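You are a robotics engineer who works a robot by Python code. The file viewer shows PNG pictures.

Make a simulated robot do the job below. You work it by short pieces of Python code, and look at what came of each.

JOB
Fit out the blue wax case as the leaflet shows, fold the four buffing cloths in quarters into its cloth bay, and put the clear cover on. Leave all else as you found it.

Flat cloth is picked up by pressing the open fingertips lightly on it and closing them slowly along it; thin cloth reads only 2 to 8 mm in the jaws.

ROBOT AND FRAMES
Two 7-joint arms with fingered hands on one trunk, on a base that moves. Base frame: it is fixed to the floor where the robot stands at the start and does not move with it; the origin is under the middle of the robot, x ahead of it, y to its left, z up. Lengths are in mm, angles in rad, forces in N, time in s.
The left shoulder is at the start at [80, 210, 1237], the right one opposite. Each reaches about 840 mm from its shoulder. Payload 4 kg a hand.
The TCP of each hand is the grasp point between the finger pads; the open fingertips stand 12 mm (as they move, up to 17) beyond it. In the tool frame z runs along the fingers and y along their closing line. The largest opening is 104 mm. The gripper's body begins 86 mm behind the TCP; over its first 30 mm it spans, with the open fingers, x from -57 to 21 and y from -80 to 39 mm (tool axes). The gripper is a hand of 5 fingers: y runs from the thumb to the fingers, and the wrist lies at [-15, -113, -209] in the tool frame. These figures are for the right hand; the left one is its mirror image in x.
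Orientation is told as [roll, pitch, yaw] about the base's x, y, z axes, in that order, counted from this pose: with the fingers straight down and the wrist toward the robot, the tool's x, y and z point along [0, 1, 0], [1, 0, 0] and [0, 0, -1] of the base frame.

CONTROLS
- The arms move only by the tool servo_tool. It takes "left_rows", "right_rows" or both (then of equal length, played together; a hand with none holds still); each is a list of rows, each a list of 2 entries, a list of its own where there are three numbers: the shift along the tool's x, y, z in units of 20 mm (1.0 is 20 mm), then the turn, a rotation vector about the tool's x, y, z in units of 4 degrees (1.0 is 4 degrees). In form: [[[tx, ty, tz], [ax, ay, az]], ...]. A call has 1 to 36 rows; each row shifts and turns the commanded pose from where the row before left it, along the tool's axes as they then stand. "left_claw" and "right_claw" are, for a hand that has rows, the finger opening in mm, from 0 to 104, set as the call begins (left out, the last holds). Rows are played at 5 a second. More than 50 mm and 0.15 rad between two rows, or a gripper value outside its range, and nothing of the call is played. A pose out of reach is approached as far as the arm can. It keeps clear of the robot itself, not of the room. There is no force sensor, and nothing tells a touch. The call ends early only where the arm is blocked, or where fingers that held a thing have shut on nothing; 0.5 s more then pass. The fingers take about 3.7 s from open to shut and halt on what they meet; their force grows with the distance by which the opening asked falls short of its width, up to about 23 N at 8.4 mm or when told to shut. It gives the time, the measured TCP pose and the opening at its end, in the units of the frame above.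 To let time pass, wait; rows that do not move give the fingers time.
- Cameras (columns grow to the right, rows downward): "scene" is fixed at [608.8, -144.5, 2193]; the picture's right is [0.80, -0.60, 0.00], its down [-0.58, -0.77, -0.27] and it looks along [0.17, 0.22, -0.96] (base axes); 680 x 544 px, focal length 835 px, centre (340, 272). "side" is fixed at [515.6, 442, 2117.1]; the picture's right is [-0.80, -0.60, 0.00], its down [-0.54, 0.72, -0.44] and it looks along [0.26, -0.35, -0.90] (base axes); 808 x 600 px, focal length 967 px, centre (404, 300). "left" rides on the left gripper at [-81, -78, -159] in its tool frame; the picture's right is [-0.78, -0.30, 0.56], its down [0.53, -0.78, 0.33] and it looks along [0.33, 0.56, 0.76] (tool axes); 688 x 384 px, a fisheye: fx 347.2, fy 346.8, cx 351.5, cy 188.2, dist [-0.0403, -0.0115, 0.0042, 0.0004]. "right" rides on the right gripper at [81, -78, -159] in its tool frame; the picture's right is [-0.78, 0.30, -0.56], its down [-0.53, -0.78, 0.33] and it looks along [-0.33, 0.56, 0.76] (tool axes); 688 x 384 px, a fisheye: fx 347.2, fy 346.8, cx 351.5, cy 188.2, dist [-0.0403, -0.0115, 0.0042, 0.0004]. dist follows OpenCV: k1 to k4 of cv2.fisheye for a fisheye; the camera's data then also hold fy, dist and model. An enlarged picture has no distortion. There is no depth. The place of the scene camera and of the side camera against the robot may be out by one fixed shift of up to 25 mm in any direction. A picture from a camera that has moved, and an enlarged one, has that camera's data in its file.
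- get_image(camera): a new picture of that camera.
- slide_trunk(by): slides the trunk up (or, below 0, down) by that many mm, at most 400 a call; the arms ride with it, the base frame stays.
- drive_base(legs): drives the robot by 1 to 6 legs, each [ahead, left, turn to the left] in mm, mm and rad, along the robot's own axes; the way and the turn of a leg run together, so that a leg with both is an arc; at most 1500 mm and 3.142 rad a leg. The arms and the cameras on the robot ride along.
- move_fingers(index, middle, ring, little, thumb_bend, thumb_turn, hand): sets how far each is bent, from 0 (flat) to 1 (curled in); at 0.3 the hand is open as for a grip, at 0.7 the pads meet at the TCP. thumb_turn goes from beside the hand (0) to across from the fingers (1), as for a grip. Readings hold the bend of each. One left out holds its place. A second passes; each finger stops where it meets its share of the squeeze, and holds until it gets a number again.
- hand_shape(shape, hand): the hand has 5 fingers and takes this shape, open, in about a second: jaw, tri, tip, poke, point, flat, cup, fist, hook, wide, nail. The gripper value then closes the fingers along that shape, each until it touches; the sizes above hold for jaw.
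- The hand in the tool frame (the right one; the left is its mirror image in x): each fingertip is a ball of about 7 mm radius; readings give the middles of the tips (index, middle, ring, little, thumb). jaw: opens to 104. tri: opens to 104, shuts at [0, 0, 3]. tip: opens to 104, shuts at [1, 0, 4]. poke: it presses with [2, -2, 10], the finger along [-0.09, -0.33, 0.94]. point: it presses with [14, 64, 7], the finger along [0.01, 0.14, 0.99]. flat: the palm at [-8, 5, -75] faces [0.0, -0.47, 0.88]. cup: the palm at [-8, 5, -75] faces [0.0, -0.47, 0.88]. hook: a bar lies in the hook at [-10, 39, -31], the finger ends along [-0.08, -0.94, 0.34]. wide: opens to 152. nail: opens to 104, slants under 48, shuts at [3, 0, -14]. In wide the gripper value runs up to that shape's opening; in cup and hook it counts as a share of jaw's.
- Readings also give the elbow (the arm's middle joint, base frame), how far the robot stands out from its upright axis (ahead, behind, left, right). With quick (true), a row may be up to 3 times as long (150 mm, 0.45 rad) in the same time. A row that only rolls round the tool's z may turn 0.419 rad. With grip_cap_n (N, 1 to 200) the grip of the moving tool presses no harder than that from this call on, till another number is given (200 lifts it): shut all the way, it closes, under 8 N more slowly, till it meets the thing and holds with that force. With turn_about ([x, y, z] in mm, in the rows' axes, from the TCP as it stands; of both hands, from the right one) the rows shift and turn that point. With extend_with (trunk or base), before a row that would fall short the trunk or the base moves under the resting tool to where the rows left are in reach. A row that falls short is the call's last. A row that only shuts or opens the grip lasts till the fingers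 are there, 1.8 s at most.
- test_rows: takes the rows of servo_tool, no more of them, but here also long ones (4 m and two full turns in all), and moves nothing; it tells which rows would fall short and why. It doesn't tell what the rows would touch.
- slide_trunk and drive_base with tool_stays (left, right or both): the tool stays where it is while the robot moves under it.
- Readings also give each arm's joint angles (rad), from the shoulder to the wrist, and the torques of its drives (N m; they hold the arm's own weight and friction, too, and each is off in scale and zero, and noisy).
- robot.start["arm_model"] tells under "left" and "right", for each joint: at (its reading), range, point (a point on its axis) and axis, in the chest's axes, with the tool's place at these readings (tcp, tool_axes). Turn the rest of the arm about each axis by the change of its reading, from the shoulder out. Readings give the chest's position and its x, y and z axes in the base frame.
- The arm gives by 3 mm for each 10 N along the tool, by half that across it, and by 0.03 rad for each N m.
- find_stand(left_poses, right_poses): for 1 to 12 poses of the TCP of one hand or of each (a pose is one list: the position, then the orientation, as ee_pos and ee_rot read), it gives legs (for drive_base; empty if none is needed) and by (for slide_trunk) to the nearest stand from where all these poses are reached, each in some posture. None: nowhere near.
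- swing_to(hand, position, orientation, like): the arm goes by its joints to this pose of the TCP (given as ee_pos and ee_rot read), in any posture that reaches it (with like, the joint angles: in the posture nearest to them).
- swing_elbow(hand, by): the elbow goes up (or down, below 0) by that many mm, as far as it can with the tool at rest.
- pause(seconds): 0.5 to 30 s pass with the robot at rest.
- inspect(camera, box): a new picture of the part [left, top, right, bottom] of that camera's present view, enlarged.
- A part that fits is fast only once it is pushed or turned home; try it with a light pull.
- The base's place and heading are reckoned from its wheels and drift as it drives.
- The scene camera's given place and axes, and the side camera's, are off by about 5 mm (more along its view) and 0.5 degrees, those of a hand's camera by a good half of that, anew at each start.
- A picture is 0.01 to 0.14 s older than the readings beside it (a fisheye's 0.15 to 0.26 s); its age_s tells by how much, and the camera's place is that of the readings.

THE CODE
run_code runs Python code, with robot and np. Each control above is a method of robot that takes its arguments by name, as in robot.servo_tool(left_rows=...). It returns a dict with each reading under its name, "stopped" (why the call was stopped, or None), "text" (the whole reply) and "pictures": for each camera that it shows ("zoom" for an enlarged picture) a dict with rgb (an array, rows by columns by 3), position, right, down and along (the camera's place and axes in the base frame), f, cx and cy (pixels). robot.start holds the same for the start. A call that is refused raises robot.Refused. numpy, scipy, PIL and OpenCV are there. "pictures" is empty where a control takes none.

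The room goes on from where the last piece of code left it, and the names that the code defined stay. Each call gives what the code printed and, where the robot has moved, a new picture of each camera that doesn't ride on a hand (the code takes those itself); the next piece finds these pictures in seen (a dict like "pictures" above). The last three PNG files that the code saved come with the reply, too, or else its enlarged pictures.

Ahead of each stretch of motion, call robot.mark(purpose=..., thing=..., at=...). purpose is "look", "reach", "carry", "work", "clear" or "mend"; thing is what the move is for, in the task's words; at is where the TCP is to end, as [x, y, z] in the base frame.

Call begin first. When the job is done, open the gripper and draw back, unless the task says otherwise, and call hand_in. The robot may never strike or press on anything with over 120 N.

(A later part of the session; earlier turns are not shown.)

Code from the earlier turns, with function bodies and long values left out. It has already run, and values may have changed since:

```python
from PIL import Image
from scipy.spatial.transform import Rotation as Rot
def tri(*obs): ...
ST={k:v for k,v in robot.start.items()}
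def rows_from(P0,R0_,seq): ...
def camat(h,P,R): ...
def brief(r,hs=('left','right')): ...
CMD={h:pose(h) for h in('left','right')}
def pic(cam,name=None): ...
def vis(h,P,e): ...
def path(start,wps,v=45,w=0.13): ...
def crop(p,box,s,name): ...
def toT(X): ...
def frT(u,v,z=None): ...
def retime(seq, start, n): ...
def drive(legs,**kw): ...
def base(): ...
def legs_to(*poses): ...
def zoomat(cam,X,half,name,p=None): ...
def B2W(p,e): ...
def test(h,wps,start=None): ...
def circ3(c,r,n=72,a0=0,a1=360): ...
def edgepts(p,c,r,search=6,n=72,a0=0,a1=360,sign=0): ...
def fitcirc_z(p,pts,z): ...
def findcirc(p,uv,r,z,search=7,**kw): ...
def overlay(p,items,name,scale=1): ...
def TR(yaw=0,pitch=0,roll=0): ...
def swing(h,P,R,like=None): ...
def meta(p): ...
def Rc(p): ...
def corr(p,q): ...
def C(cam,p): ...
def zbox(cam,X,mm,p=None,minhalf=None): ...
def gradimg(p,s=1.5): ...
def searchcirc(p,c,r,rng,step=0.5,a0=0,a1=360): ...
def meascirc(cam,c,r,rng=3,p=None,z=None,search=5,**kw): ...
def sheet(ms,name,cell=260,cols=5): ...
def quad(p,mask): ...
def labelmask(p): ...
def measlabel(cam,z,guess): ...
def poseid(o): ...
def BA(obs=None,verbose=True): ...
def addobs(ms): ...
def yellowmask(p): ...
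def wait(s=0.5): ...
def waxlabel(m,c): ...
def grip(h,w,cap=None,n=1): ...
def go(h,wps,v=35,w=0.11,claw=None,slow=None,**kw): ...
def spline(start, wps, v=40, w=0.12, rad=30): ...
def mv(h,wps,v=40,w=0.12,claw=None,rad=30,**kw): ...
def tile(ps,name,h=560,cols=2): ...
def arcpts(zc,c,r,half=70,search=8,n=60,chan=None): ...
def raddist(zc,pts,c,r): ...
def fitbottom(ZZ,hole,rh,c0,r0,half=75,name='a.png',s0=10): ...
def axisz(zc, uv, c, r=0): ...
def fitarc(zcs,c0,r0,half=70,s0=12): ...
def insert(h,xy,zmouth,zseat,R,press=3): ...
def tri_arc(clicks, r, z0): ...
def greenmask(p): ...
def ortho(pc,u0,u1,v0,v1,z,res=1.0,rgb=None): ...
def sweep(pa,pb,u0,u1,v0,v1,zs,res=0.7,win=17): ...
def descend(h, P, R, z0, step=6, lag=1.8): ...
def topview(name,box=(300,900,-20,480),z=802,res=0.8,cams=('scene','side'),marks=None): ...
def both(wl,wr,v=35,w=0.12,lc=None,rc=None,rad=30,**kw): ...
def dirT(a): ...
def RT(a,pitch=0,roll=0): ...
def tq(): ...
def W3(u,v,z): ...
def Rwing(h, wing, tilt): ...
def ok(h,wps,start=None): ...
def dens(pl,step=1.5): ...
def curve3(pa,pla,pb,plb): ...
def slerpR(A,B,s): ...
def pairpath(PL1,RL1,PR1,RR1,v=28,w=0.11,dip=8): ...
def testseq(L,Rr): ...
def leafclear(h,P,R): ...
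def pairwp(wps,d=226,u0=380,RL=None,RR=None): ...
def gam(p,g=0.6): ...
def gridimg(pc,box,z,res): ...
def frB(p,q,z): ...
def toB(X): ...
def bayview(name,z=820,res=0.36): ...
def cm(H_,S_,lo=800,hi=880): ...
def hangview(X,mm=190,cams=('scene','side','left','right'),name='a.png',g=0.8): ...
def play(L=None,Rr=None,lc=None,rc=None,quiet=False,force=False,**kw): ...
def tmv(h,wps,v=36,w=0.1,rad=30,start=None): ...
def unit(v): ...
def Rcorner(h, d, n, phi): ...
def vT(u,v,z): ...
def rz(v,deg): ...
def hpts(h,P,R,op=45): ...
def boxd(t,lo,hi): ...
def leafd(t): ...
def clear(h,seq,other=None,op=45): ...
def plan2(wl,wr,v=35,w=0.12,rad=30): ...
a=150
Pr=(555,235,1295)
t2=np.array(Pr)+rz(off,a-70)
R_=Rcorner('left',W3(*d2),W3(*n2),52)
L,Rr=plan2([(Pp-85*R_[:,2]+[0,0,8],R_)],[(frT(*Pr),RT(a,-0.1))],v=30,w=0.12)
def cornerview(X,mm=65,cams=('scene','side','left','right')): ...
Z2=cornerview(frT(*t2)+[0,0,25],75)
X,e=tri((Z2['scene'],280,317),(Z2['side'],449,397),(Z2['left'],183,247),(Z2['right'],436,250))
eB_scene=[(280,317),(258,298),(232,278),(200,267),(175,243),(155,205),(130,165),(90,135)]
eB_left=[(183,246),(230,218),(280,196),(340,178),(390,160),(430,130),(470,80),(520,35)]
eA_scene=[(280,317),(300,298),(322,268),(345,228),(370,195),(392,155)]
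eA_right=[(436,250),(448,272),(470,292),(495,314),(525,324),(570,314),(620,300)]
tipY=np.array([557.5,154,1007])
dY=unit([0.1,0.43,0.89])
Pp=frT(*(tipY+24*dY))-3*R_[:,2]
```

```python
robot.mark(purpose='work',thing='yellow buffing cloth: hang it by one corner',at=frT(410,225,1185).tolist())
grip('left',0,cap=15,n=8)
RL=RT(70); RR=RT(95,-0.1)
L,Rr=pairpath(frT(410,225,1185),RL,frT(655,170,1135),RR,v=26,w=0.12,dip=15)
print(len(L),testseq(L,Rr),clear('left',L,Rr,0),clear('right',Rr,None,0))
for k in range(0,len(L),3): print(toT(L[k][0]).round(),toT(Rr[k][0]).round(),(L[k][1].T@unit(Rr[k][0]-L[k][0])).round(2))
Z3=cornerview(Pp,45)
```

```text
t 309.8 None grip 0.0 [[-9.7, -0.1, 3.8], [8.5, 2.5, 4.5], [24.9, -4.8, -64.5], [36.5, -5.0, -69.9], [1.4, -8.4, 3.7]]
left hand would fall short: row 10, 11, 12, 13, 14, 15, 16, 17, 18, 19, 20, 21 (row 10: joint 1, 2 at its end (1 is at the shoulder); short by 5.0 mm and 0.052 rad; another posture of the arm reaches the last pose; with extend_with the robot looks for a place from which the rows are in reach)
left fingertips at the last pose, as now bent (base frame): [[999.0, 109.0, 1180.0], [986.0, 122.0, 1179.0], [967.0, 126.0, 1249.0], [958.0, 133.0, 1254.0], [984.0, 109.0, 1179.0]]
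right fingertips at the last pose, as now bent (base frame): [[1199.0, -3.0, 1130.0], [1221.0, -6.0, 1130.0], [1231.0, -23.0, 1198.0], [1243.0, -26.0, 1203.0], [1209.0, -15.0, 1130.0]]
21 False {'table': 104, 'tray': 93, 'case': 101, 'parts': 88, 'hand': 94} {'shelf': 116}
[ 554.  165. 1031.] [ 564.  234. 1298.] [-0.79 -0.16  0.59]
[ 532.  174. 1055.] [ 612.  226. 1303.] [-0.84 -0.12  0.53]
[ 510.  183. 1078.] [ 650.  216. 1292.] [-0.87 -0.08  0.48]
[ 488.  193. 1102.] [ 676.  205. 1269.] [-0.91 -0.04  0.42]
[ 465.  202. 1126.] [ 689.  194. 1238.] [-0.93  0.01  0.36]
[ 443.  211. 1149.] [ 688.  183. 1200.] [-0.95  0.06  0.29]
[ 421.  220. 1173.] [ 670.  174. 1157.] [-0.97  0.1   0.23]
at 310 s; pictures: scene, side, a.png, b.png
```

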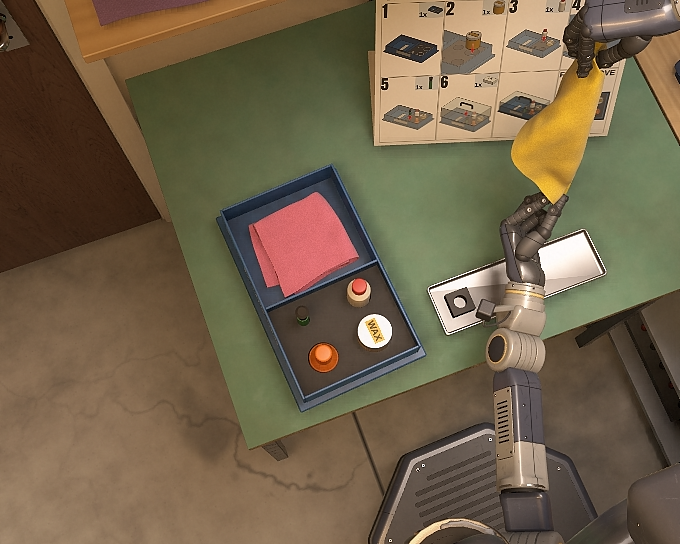

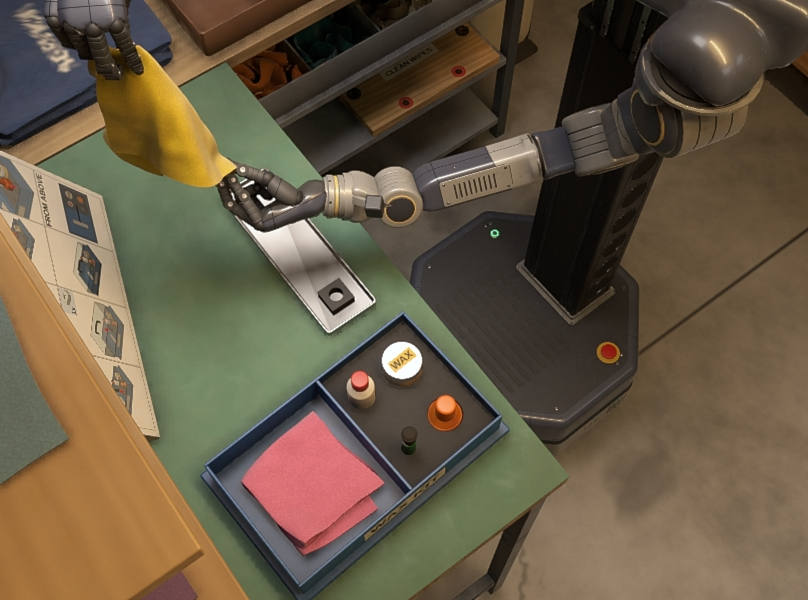

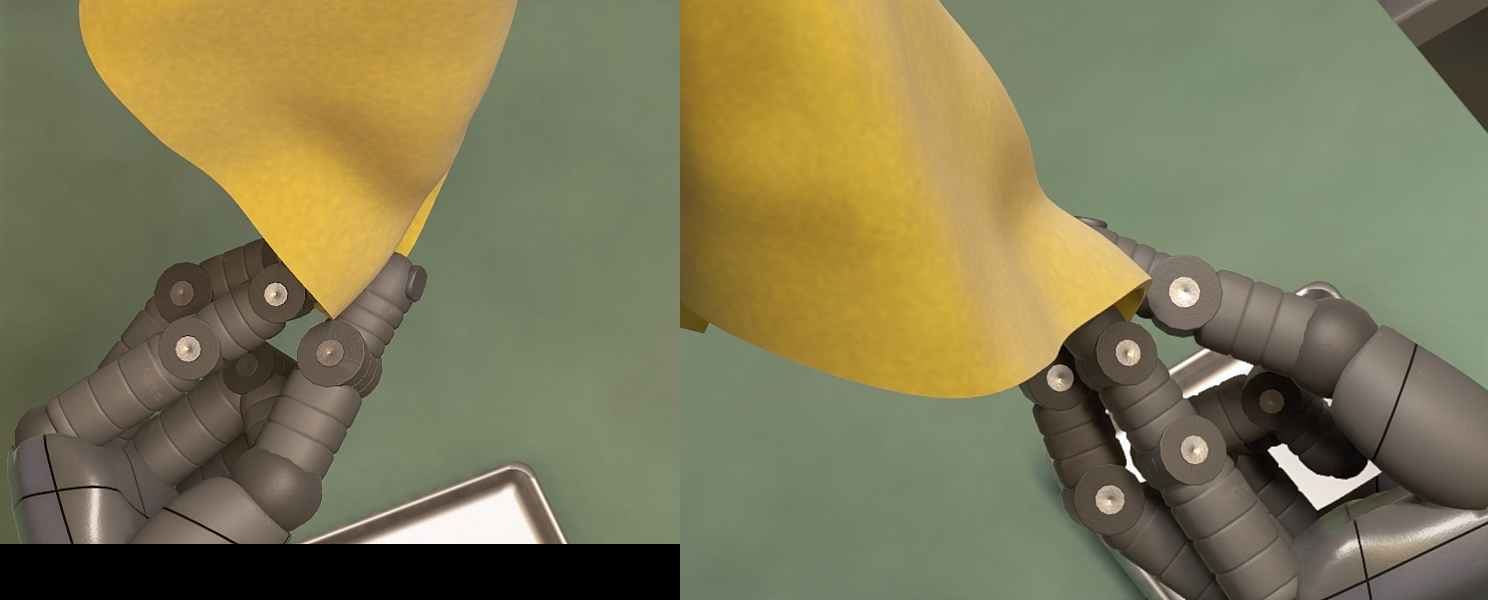

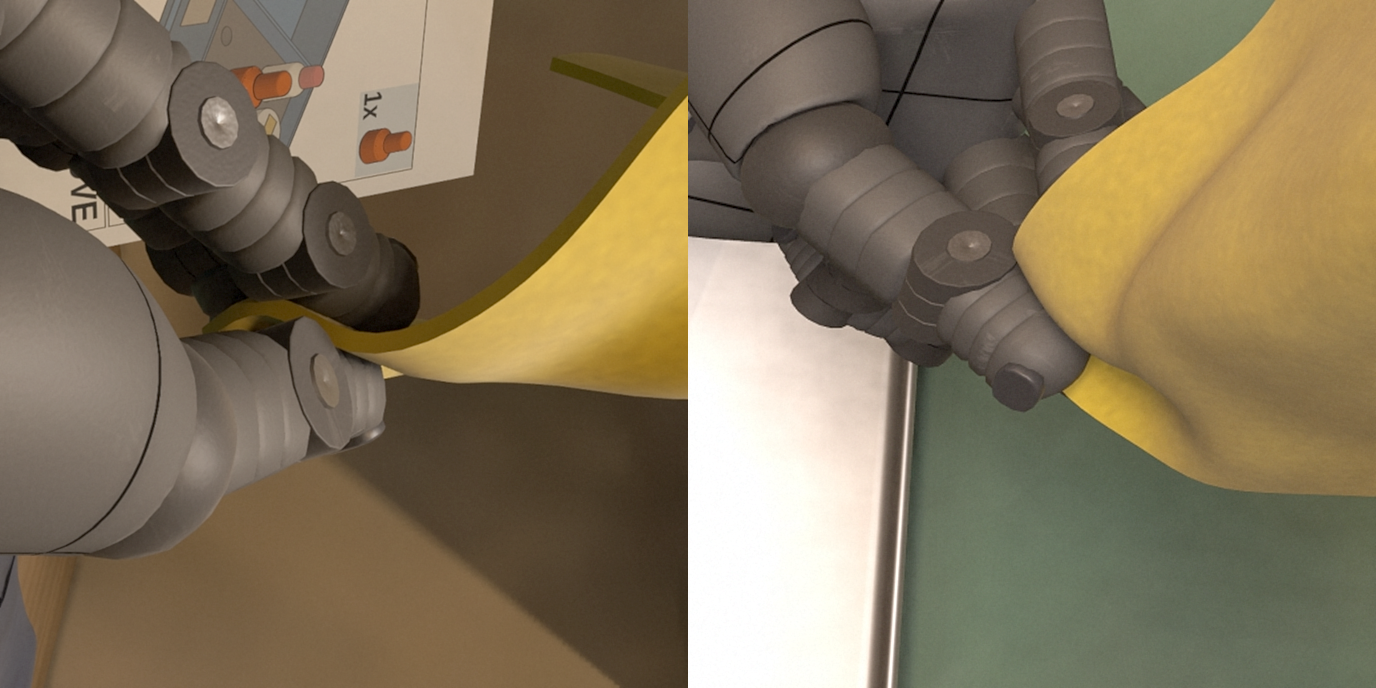

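```python
print(ST['left_joint angles'],toT(ST['left_elbow']),robot.start['arm_model']['left']['range'])
def tseq(h,s):
    t=robot.test_rows(**{h+'_rows':rows_from(*CMD[h],s[:36])})['text'].split('\n')[0]
    return 'ok' if 'short' not in t else t[28:150]
P0,R0=CMD['left']
for fin in[(410,225,1185),(380,260,1180)]:
  for a in(70,40,100):
    for mid,fr in[((420,200,1060),0.15),((430,280,1080),0.3),((520,260,1100),0.5),((380,150,1100),0.2),((540,200,1150),0.3),((520,200,1040),0.6)]:
        Rm=slerpR(R0,RT(a),fr)
        s=spline(CMD['left'],[(frT(*mid),Rm),(frT(*fin),RT(a))],30,0.13,40)
        print(fin,a,mid,fr,len(s),tseq('left',s))
```

```text
[1.316, -0.501, -1.649, 1.382, 2.168, -0.332, -0.396] [ 324.03 -306.03  973.  ] [[-1.8675, 1.8675], [-1.15192, 2.16421], [-2.56563, 2.56563], [0.03491, 2.56563], [-2.86234, 2.86234], [-2.00713, 2.00713], [-3.00197, 3.00197]]
(410, 225, 1185) 70 (420, 200, 1060) 0.15 21 row 7, 8, 9, 10, 11, 12, 13, 14, 15, 16, 17, 18, 19, 20, 21 (row 7: joint 1 at its end (1 is at the shoulder); short by 4.
(410, 225, 1185) 70 (430, 280, 1080) 0.3 20 row 5, 6, 7, 8, 9, 10, 11, 12, 13, 14, 15, 16, 17, 18, 19, 20 (row 5: joint 1 at its end (1 is at the shoulder); short by 
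(410, 225, 1185) 70 (520, 260, 1100) 0.5 20 row 8, 9, 10, 11, 12, 13, 14, 15, 16, 17, 18, 20 (row 8: joint 1 at its end (1 is at the shoulder); short by 13.0 mm and 0
(410, 225, 1185) 70 (380, 150, 1100) 0.2 22 ok
(410, 225, 1185) 70 (540, 200, 1150) 0.3 20 row 9, 10, 11, 12, 13, 14, 15, 16, 17, 18, 19 (row 9: joint 1, 2 at its end (1 is at the shoulder); short by 10.0 mm and 0
(410, 225, 1185) 70 (520, 200, 1040) 0.6 20 row 13, 14, 15, 16, 17, 18, 19, 20 (row 13: joint 1, 2 at its end (1 is at the shoulder); short by 21.0 mm and 0.122 rad; 
(410, 225, 1185) 40 (420, 200, 1060) 0.15 23 row 7, 8, 9, 10, 11, 12, 13, 14, 15, 16, 17, 18, 19, 20, 21, 22, 23 (row 7: joint 1 at its end (1 is at the shoulder); sho
(410, 225, 1185) 40 (430, 280, 1080) 0.3 21 row 4, 5, 6, 7, 8, 9, 10, 11, 12, 13, 14, 15, 16, 17, 18, 19, 20, 21 (row 4: joint 1 at its end (1 is at the shoulder); sh
(410, 225, 1185) 40 (520, 260, 1100) 0.5 21 row 7, 8, 9, 10, 11, 12, 13, 14, 15, 16, 17, 18, 19, 20, 21 (row 7: joint 1 at its end (1 is at the shoulder); short by 13
(410, 225, 1185) 40 (380, 150, 1100) 0.2 23 ok
(410, 225, 1185) 40 (540, 200, 1150) 0.3 21 row 7, 8, 9, 10, 11, 12, 13, 14, 15, 16, 17, 18, 19, 20 (row 7: joint 1, 2 at its end (1 is at the shoulder); short by 3.0
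(410, 225, 1185) 40 (520, 200, 1040) 0.6 21 row 9, 10, 11, 12, 13, 14, 15, 16, 17, 18, 19, 20, 21 (row 9: joint 1 at its end (1 is at the shoulder); short by 6.0 mm a
(410, 225, 1185) 100 (420, 200, 1060) 0.15 20 row 9, 10, 11, 12, 13, 14, 15, 16, 17, 18, 19, 20 (row 9: joint 1 at its end (1 is at the shoulder); short by 10.0 mm and 
(410, 225, 1185) 100 (430, 280, 1080) 0.3 19 row 6, 7, 8, 9, 10, 11, 12, 13, 14, 15, 16, 17, 18 (row 6: joint 1 at its end (1 is at the shoulder); short by 29.0 mm and
(410, 225, 1185) 100 (520, 260, 1100) 0.5 18 row 9, 10, 11, 12, 13, 14, 15, 16, 17 (row 9: joint 1, 2 at its end (1 is at the shoulder); short by 15.0 mm and 0.122 rad
(410, 225, 1185) 100 (380, 150, 1100) 0.2 21 row 10, 11, 12, 13, 14, 15, 16, 17, 18, 19, 20, 21 (row 10: joint 1 at its end (1 is at the shoulder); short by 8.0 mm and
(410, 225, 1185) 100 (540, 200, 1150) 0.3 18 row 9, 10, 11, 12, 13, 14, 15, 16, 17 (row 9: joint 1, 2 at its end (1 is at the shoulder); short by 5.0 mm and 0.052 rad;
(410, 225, 1185) 100 (520, 200, 1040) 0.6 18 row 13, 14, 15, 16, 17, 18 (row 13: joint 1, 2 at its end (1 is at the shoulder); short by 15.0 mm and 0.07 rad; another p
(380, 260, 1180) 70 (420, 200, 1060) 0.15 21 row 7, 8, 9, 10, 11, 12, 13, 14, 15, 16, 17, 18, 19, 20, 21 (row 7: joint 1 at its end (1 is at the shoulder); short by 7.
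(380, 260, 1180) 70 (430, 280, 1080) 0.3 20 row 5, 6, 7, 8, 9, 10, 11, 12, 13, 14, 15, 16, 17, 18, 19, 20 (row 5: joint 1 at its end (1 is at the shoulder); short by 
(380, 260, 1180) 70 (520, 260, 1100) 0.5 20 row 8, 9, 10, 11, 12, 13, 14, 15, 16, 17, 18, 19 (row 8: joint 1 at its end (1 is at the shoulder); short by 13.0 mm and 0
(380, 260, 1180) 70 (380, 150, 1100) 0.2 22 ok
(380, 260, 1180) 70 (540, 200, 1150) 0.3 20 row 8, 9, 10, 11, 12, 13, 14, 15, 16, 17, 18, 19, 20 (row 8: joint 1, 2 at its end (1 is at the shoulder); short by 4.0 mm
(380, 260, 1180) 70 (520, 200, 1040) 0.6 20 row 12, 13, 14, 15, 16, 17, 18, 19, 20 (row 12: joint 1, 2 at its end (1 is at the shoulder); short by 5.0 mm and 0.035 ra
(380, 260, 1180) 40 (420, 200, 1060) 0.15 23 row 6, 7, 8, 9, 10, 11, 12, 13, 14, 15, 16, 17, 18, 19, 20, 21, 22, 23 (row 6: joint 1 at its end (1 is at the shoulder); 
(380, 260, 1180) 40 (430, 280, 1080) 0.3 21 row 4, 5, 6, 7, 8, 9, 10, 11, 12, 13, 14, 15, 16, 17, 18, 19, 20, 21 (row 4: joint 1 at its end (1 is at the shoulder); sh
(380, 260, 1180) 40 (520, 260, 1100) 0.5 21 row 7, 8, 9, 10, 11, 12, 13, 14, 15, 16, 17, 18, 19, 20, 21 (row 7: joint 1 at its end (1 is at the shoulder); short by 13
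(380, 260, 1180) 40 (380, 150, 1100) 0.2 23 ok
(380, 260, 1180) 40 (540, 200, 1150) 0.3 21 row 7, 8, 9, 10, 11, 12, 13, 14, 15, 16, 17, 18, 19, 20 (row 7: joint 1, 2 at its end (1 is at the shoulder); short by 5.0
(380, 260, 1180) 40 (520, 200, 1040) 0.6 21 row 9, 10, 11, 12, 13, 14, 15, 16, 17, 18, 19, 20, 21 (row 9: joint 1 at its end (1 is at the shoulder); short by 6.0 mm a
(380, 260, 1180) 100 (420, 200, 1060) 0.15 21 row 8, 9, 10, 11, 12, 13, 14, 15, 16, 17, 18, 19, 20, 21 (row 8: joint 1 at its end (1 is at the shoulder); short by 4.0 m
(380, 260, 1180) 100 (430, 280, 1080) 0.3 19 row 6, 7, 8, 9, 10, 11, 12, 13, 14, 15, 16, 17, 18, 19 (row 6: joint 1 at its end (1 is at the shoulder); short by 29.0 mm
(380, 260, 1180) 100 (520, 260, 1100) 0.5 18 row 9, 10, 11, 12, 13, 14, 15, 16, 17 (row 9: joint 1, 2 at its end (1 is at the shoulder); short by 16.0 mm and 0.122 rad
(380, 260, 1180) 100 (380, 150, 1100) 0.2 21 row 9, 10, 11, 12, 13, 14, 15, 16, 17, 18, 19, 20, 21 (row 9: joint 1 at its end (1 is at the shoulder); short by 6.0 mm a
(380, 260, 1180) 100 (540, 200, 1150) 0.3 18 row 9, 10, 11, 12, 13, 14, 15, 16, 17, 18 (row 9: joint 1, 2 at its end (1 is at the shoulder); short by 13.0 mm and 0.105
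(380, 260, 1180) 100 (520, 200, 1040) 0.6 19 row 13, 14, 15, 16, 17, 18, 19 (row 13: joint 1, 2 at its end (1 is at the shoulder); short by 8.0 mm and 0.035 rad; anoth
at 310 s; pictures: scene, side
```

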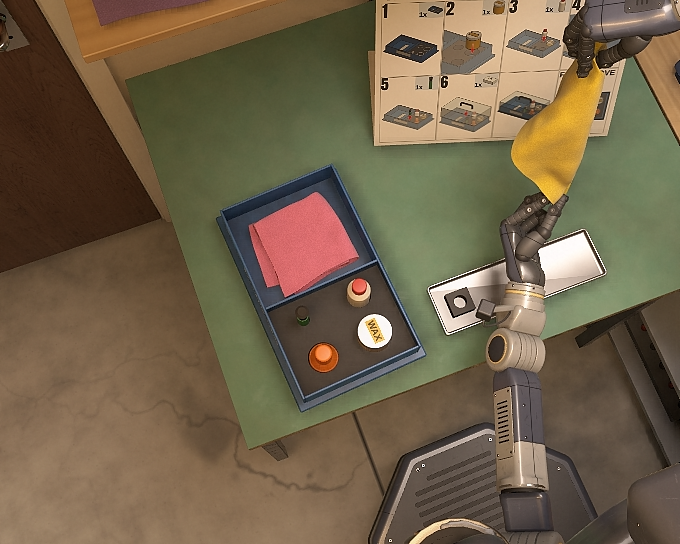

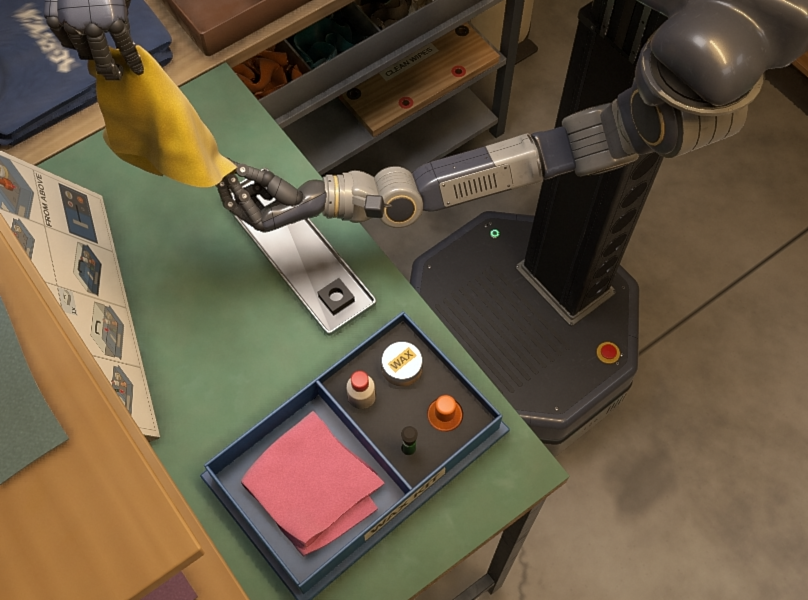

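```python
def follow(L,PR1,RR1,dip=12,ease=1.0):
    (PL0,_),(PR0,RR0)=CMD['left'],CMD['right']; d0,d1=PR0-PL0,PR1-L[-1][0]; l0,l1=np.linalg.norm(d0),np.linalg.norm(d1)
    ax=np.cross(d0,d1); ang=np.arctan2(np.linalg.norm(ax),d0@d1); ax=unit(ax); n=len(L)
    ts=np.cumsum(np.r_[0.5,np.ones(n-2),0.5]); ts/=ts[-1]; out=[]
    for (P,_),s in zip(L,ts):
        out.append((P+Rot.from_rotvec(ax*ang*s**ease).apply(d0/l0)*(l0+(l1-l0)*s-dip*np.sin(np.pi*s)),slerpR(RR0,RR1,s)))
    return out
RL=RT(60)
L=spline(CMD['left'],[(frT(400,150,1075),slerpR(R0,RL,0.25)),(frT(410,225,1185),RL)],26,0.12,60)
Rr=follow(L,frT(655,170,1140),RT(95,-0.1),dip=20,ease=0.75)
print(len(L),testseq(L,Rr),clear('left',L,Rr,0),clear('right',Rr,None,0))
for k in range(0,len(L),3): print(toT(L[k][0]).round(),toT(Rr[k][0]).round(),(L[k][1].T@unit(Rr[k][0]-L[k][0])).round(2))
print(robot.test_rows(left_rows=rows_from(*CMD['left'],L))['text'])
ext=[(frT(376,168,1088),Rwing('left',175,8)),(frT(376,215,1048),Rwing('left',175,8)),(frT(376,335,940),Rwing('left',175,8)),(frT(376,170,825),RT(85,0.25))]
print(tseq('left',L+ext))
```

```text
23 True {'table': 103, 'tray': 91, 'case': 89, 'parts': 70, 'hand': 106} {}
[ 545.  162. 1031.] [ 571.  228. 1297.] [-0.75 -0.18  0.64]
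[ 474.  156. 1052.] [ 586.  199. 1288.] [-0.69 -0.17  0.7 ]
[ 409.  153. 1076.] [ 574.  176. 1269.] [-0.71 -0.12  0.69]
[ 402.  165. 1098.] [ 602.  170. 1245.] [-0.77 -0.04  0.63]
[ 404.  180. 1118.] [ 627.  167. 1220.] [-0.83  0.04  0.55]
[ 406.  194. 1140.] [ 644.  167. 1195.] [-0.88  0.12  0.45]
[ 408.  208. 1161.] [ 653.  168. 1169.] [-0.92  0.2   0.33]
[ 410.  223. 1182.] [ 655.  170. 1144.] [-0.94  0.28  0.2 ]
every row is in reach
left fingertips at the last pose, as now bent (base frame): [[997.0, 108.0, 1180.0], [987.0, 123.0, 1179.0], [970.0, 130.0, 1249.0], [961.0, 139.0, 1254.0], [983.0, 110.0, 1179.0]]
ok
at 310 s; pictures: scene, side
```

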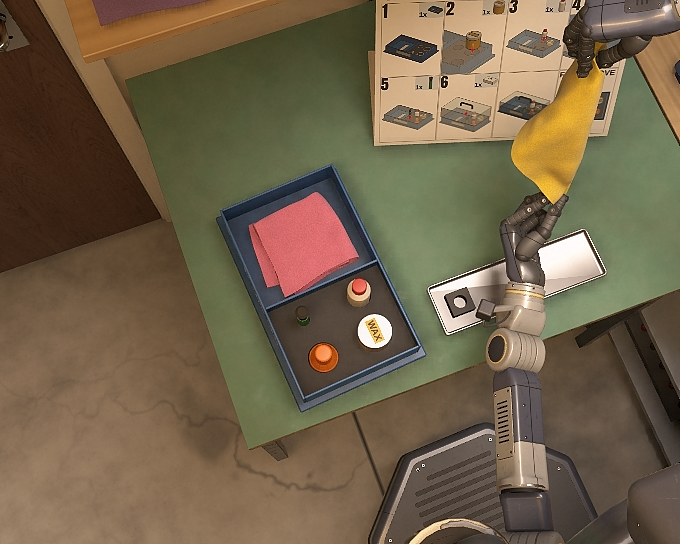

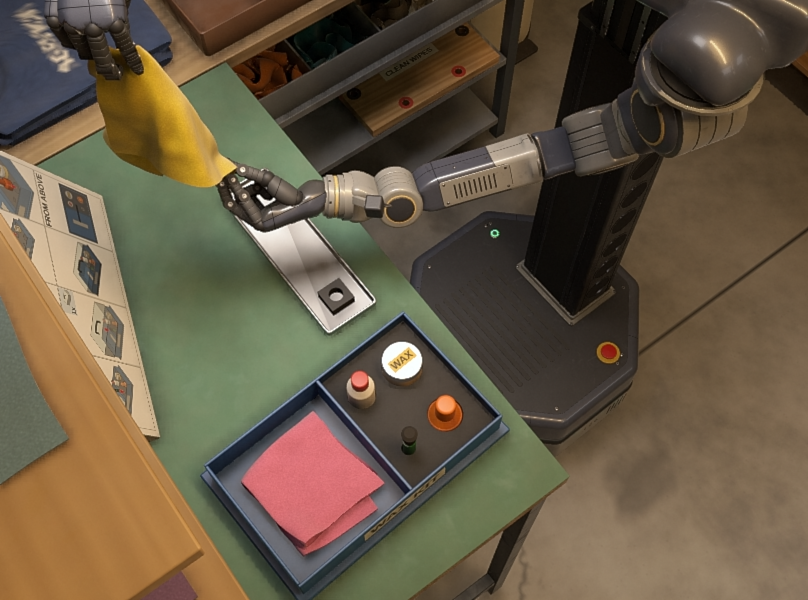

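```python
play(L,Rr)
wait(0.7); print(ST['left_joint angles'],toT(ST['left_elbow']),ST['right_joint angles'])
HV,ims=hangview(frT(530,200,1060),220)
Image.fromarray(ims[0]).save('a.png');Image.fromarray(ims[1]).save('b.png');Image.fromarray(np.hstack(ims[2:])).save('c.png')
```

```text
t 315.5 stopped: None
  left [ 989.9  115.9 1182.7] [0.003, 0.003, 0.761] grip 0.0
  right [1210.1   -6.3 1138.1] [-0.005, -0.096, 1.368] grip 0.0
[0.257, 1.728, -1.169, 1.347, 1.299, -1.443, 0.532] [  87.63   25.28 1272.  ] [1.161, 1.468, -1.063, 1.944, 1.192, -1.489, 0.616]
at 316 s; pictures: scene, side, a.png, b.png, c.png
```

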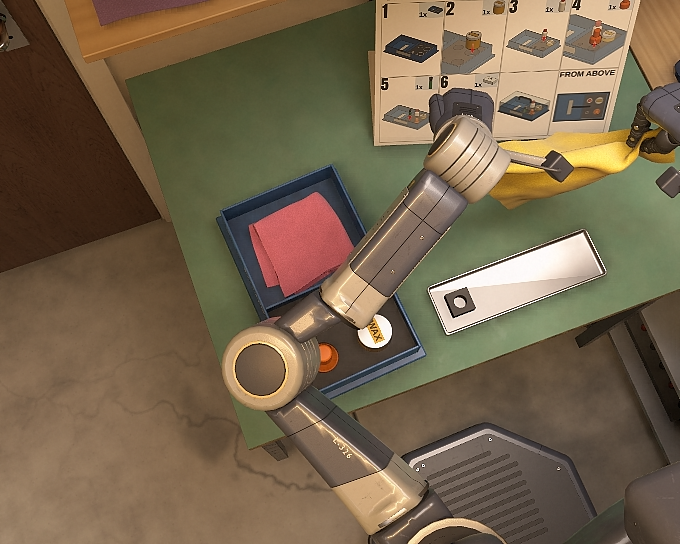

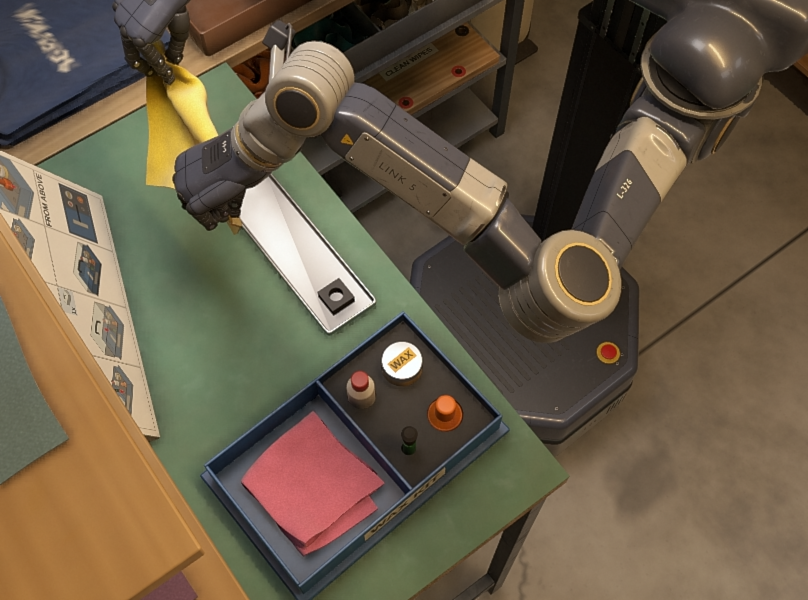

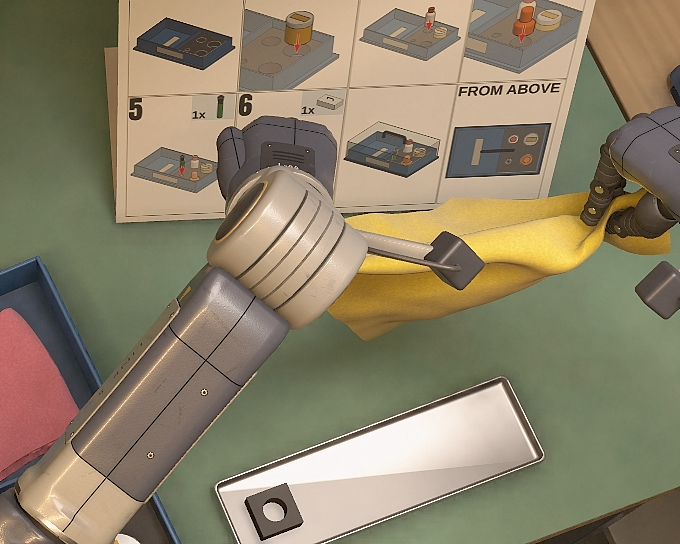

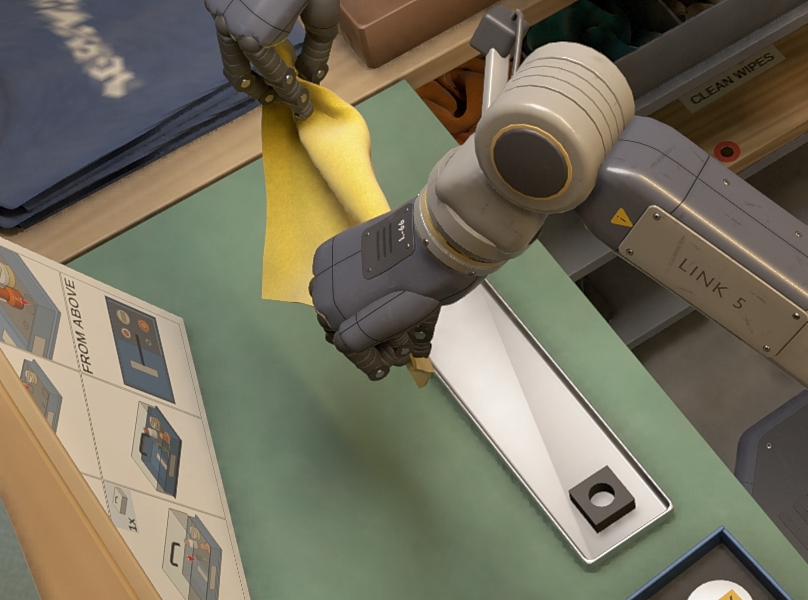

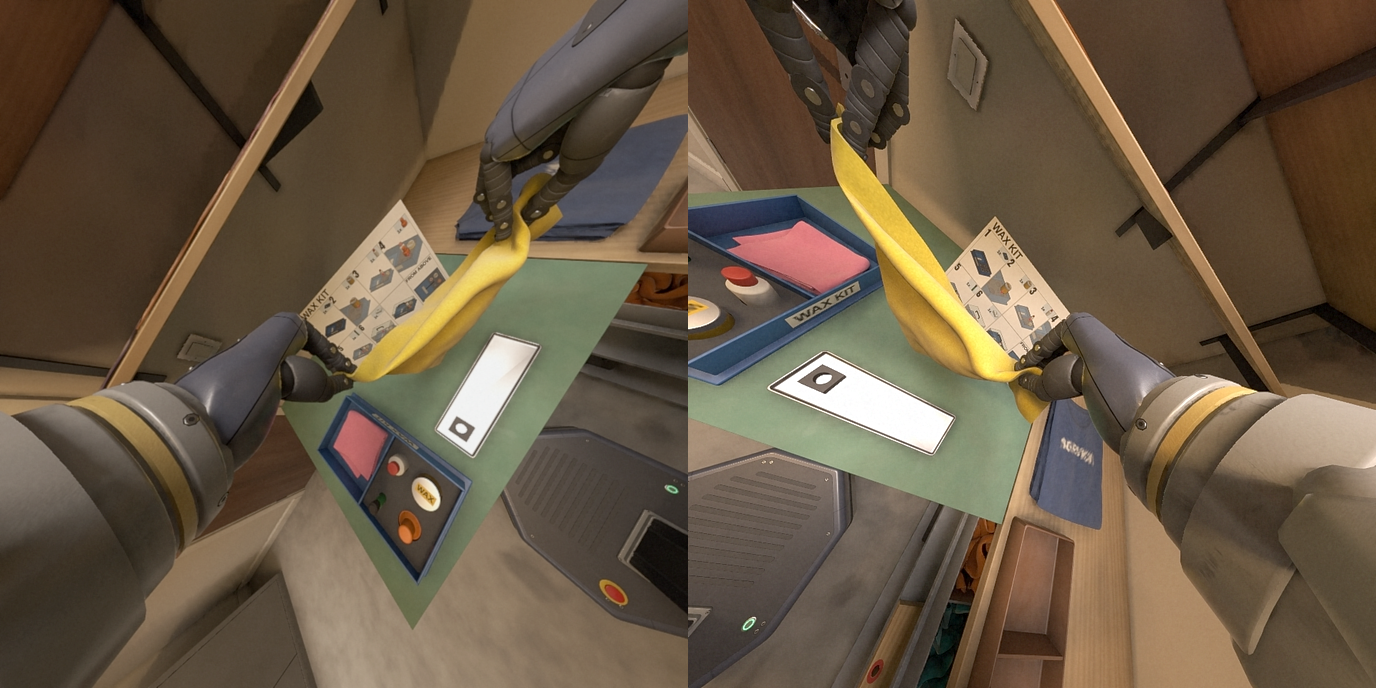

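```python
Ra=Rwing('right',320,30); Rb=Rwing('right',305,50)
s1=spline(CMD['right'],[(frT(630,160,1040),slerpR(CMD['right'][1],Ra,0.5)),(frT(545,165,950),Ra)],28,0.12,40)
s2=spline(s1[-1],[(frT(600,95,1000),Rb)],22,0.1)
print(tseq('right',s1+s2),clear('right',s1+s2,[CMD['left']]))
robot.mark(purpose='clear',thing='yellow buffing cloth',at=frT(600,95,1000).tolist())
play(None,s1)
grip('right',42,n=1)
play(None,s2)
wait(1.5)
HV,ims=hangview(frT(420,215,1000),200)
Image.fromarray(ims[0]).save('a.png');Image.fromarray(ims[1]).save('b.png');Image.fromarray(np.hstack(ims[2:])).save('c.png')
```

```text
ok {'tray': 112, 'hand': 107}
t 318.7 stopped: None
  right [1102.8   20.1  948.3] [0.524, -0.002, 0.579] grip 0.0
t 320.0 None grip 43.0 [[7.8, 28.0, 4.4], [-8.8, 27.7, 4.4], [-25.7, -7.1, -55.0], [-35.6, -8.6, -61.3], [-0.2, -28.5, 3.0]]
t 321.7 stopped: None
  right [1135.7  -62.3  998.8] [0.874, -0.003, 0.319] grip 43.0
at 324 s; pictures: scene, side, a.png, b.png, c.png
```

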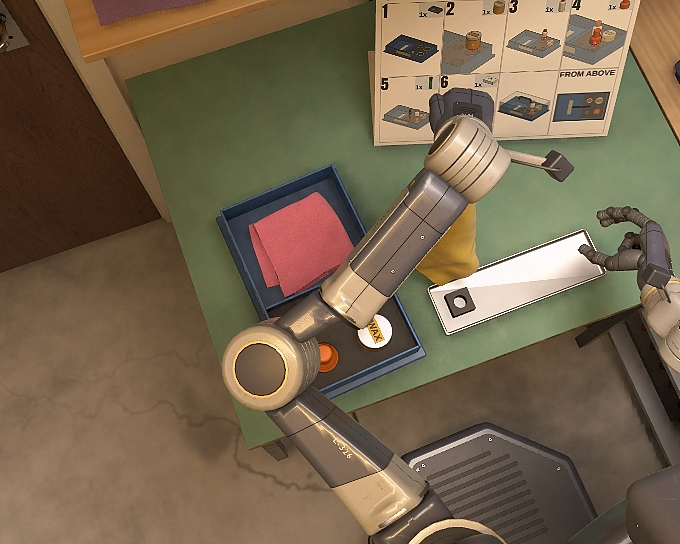

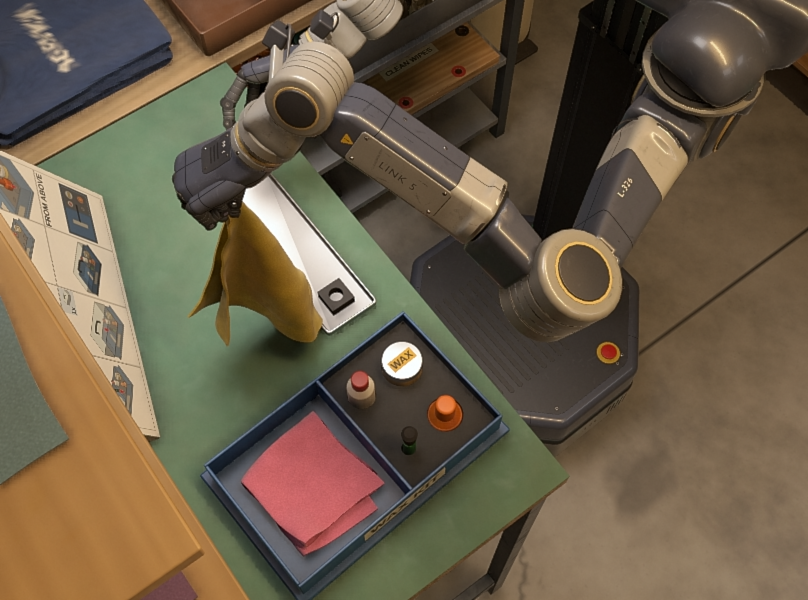

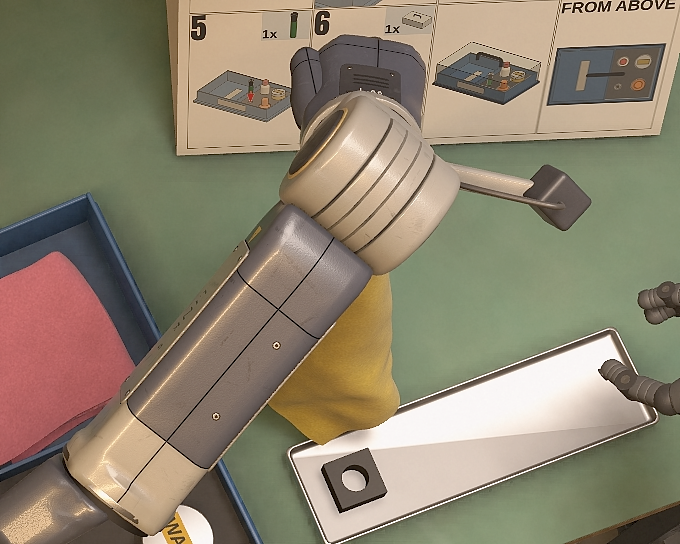

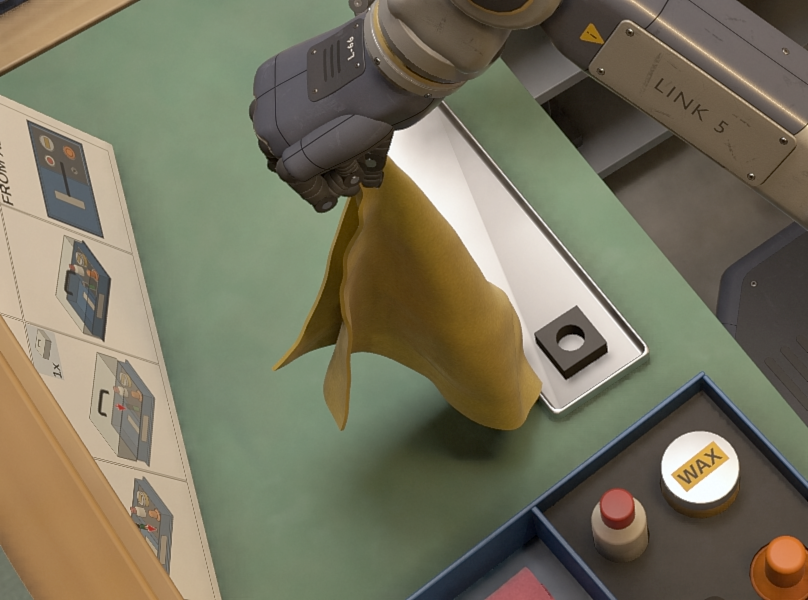

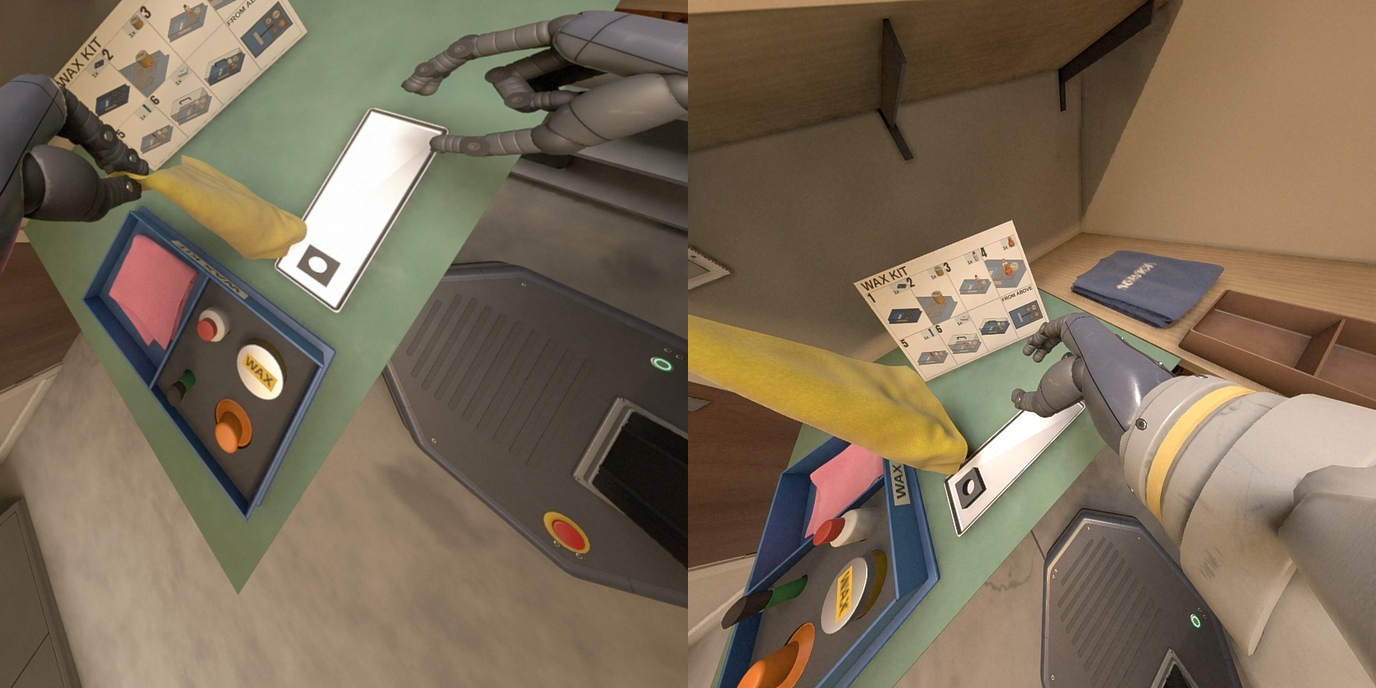

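```python
XB,e=tri((HV['side'],275,370),(HV['left'],182,157)); print(toT(XB),e)
Z2=cornerview(XB+[0,0,0],90)
for a in(-15,-30,-45,-60,-75):
    print(a,tmv('left',[(frT(400,190,1190),RT(a))],w=0.12))
for wing in(320,335,350,5,20):
    for tilt in(40,55,70):
        R_=Rwing('right',wing,tilt); Pp=frT(400+45*np.cos(np.radians(wing)),190+45*np.sin(np.radians(wing)),955)
        print(wing,tilt,tmv('right',[(Pp-90*R_[:,2],R_),(Pp,R_)],w=0.12)[:100])
```

```text
[444.2  306.13 964.61] [1.63 1.63]
-15 ok
-30 ok
-45 ok
-60 left hand would fall short: row 18 (row 18: joint 5, 6 at its end (1 is at the shoulder); short by 1.0 mm and 0.105 rad; the last pose is in reach with the trunk moved by 50.0 mm; with extend_with the
-75 left hand would fall short: row 18, 19, 20 (row 18: joint 5, 6 at its end (1 is at the shoulder); short by 1.0 mm and 0.105 rad; the last pose is in reach with the trunk moved by 150.0 mm; with extend
320 40 ok
320 55 ok
320 70 ok
335 40 ok
335 55 ok
335 70 ok
350 40 ok
350 55 ok
350 70 ok
5 40 ok
5 55 ok
5 70 ok
20 40 ok
20 55 ok
20 70 ok
at 327 s; pictures: scene, side, a.png, b.png
```

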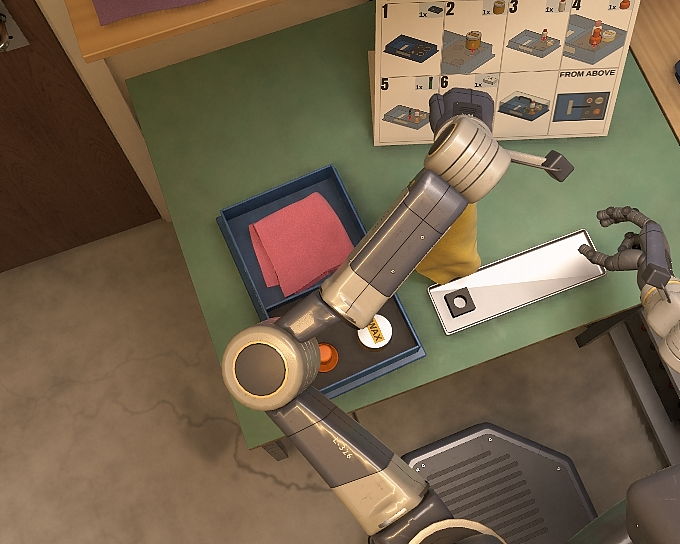

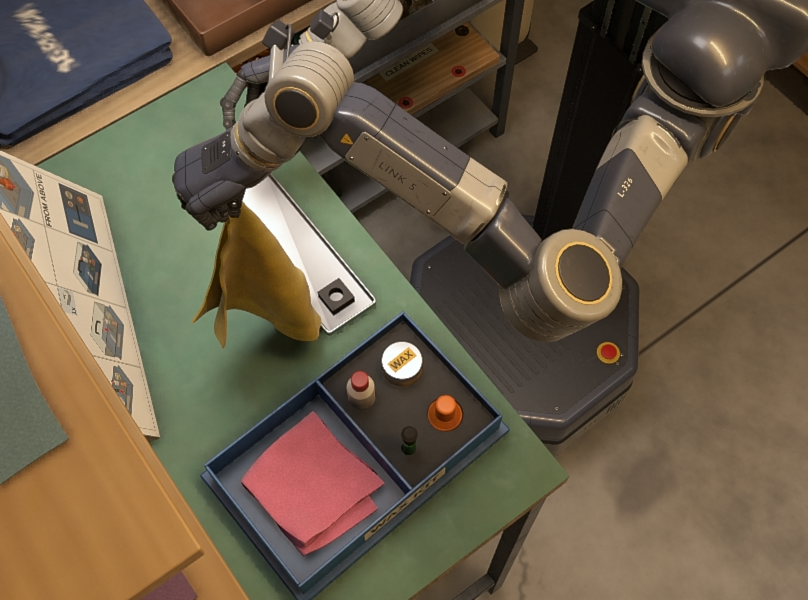

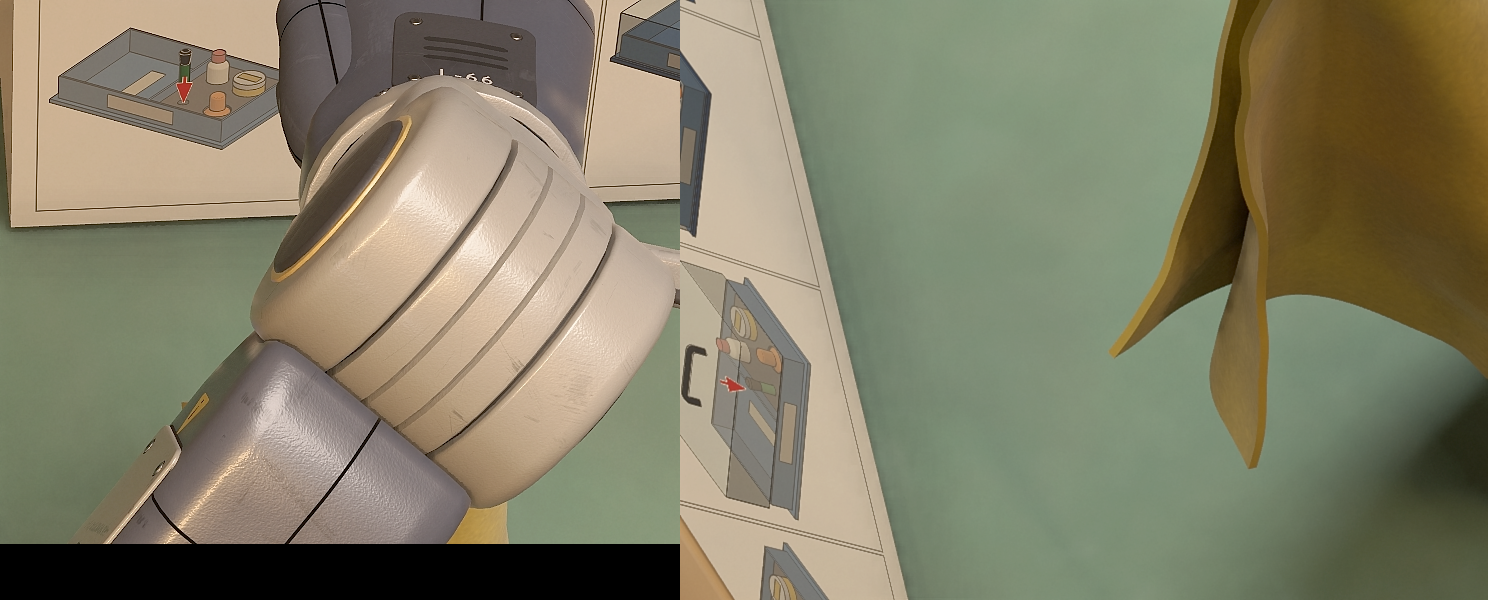

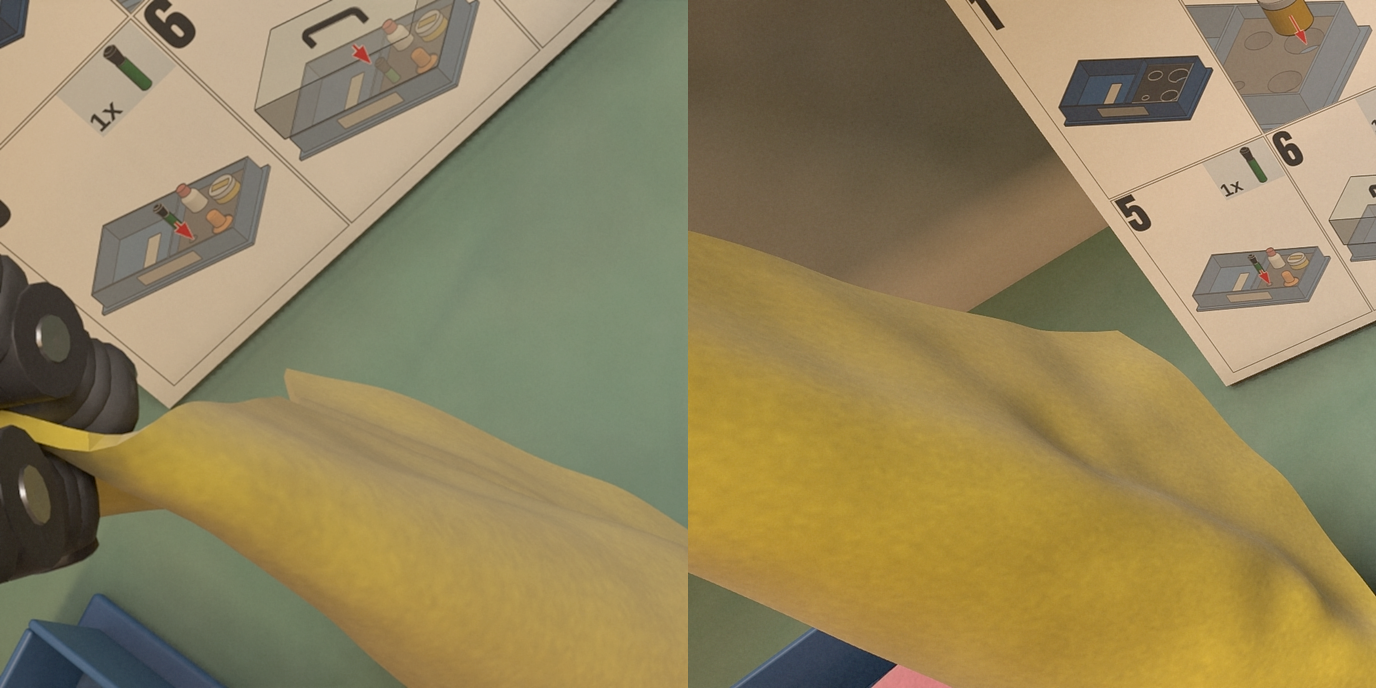

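```python
R_=Rwing('right',345,55); Pp=frT(465,186,972)
L,Rr=plan2([(frT(400,215,1190),RT(-30))],[(Pp-95*R_[:,2],R_)],v=25,w=0.1)
robot.mark(purpose='reach',thing='second corner of the yellow buffing cloth',at=Pp.tolist())
play(L,Rr,rc=36)
wait(2.0)
Z2=cornerview(frT(470,185,970),80)
```

```text
17 rows True L {'shelf': 88} R {}
t 330.7 stopped: None
  left [ 978.1  108.5 1187.9] [-0.002, 0.004, -0.813] grip 0.0
  right [1099.3   22.7 1025.3] [0.958, 0.0, 1.016] grip 36.4
at 333 s; pictures: scene, side, a.png, b.png
```

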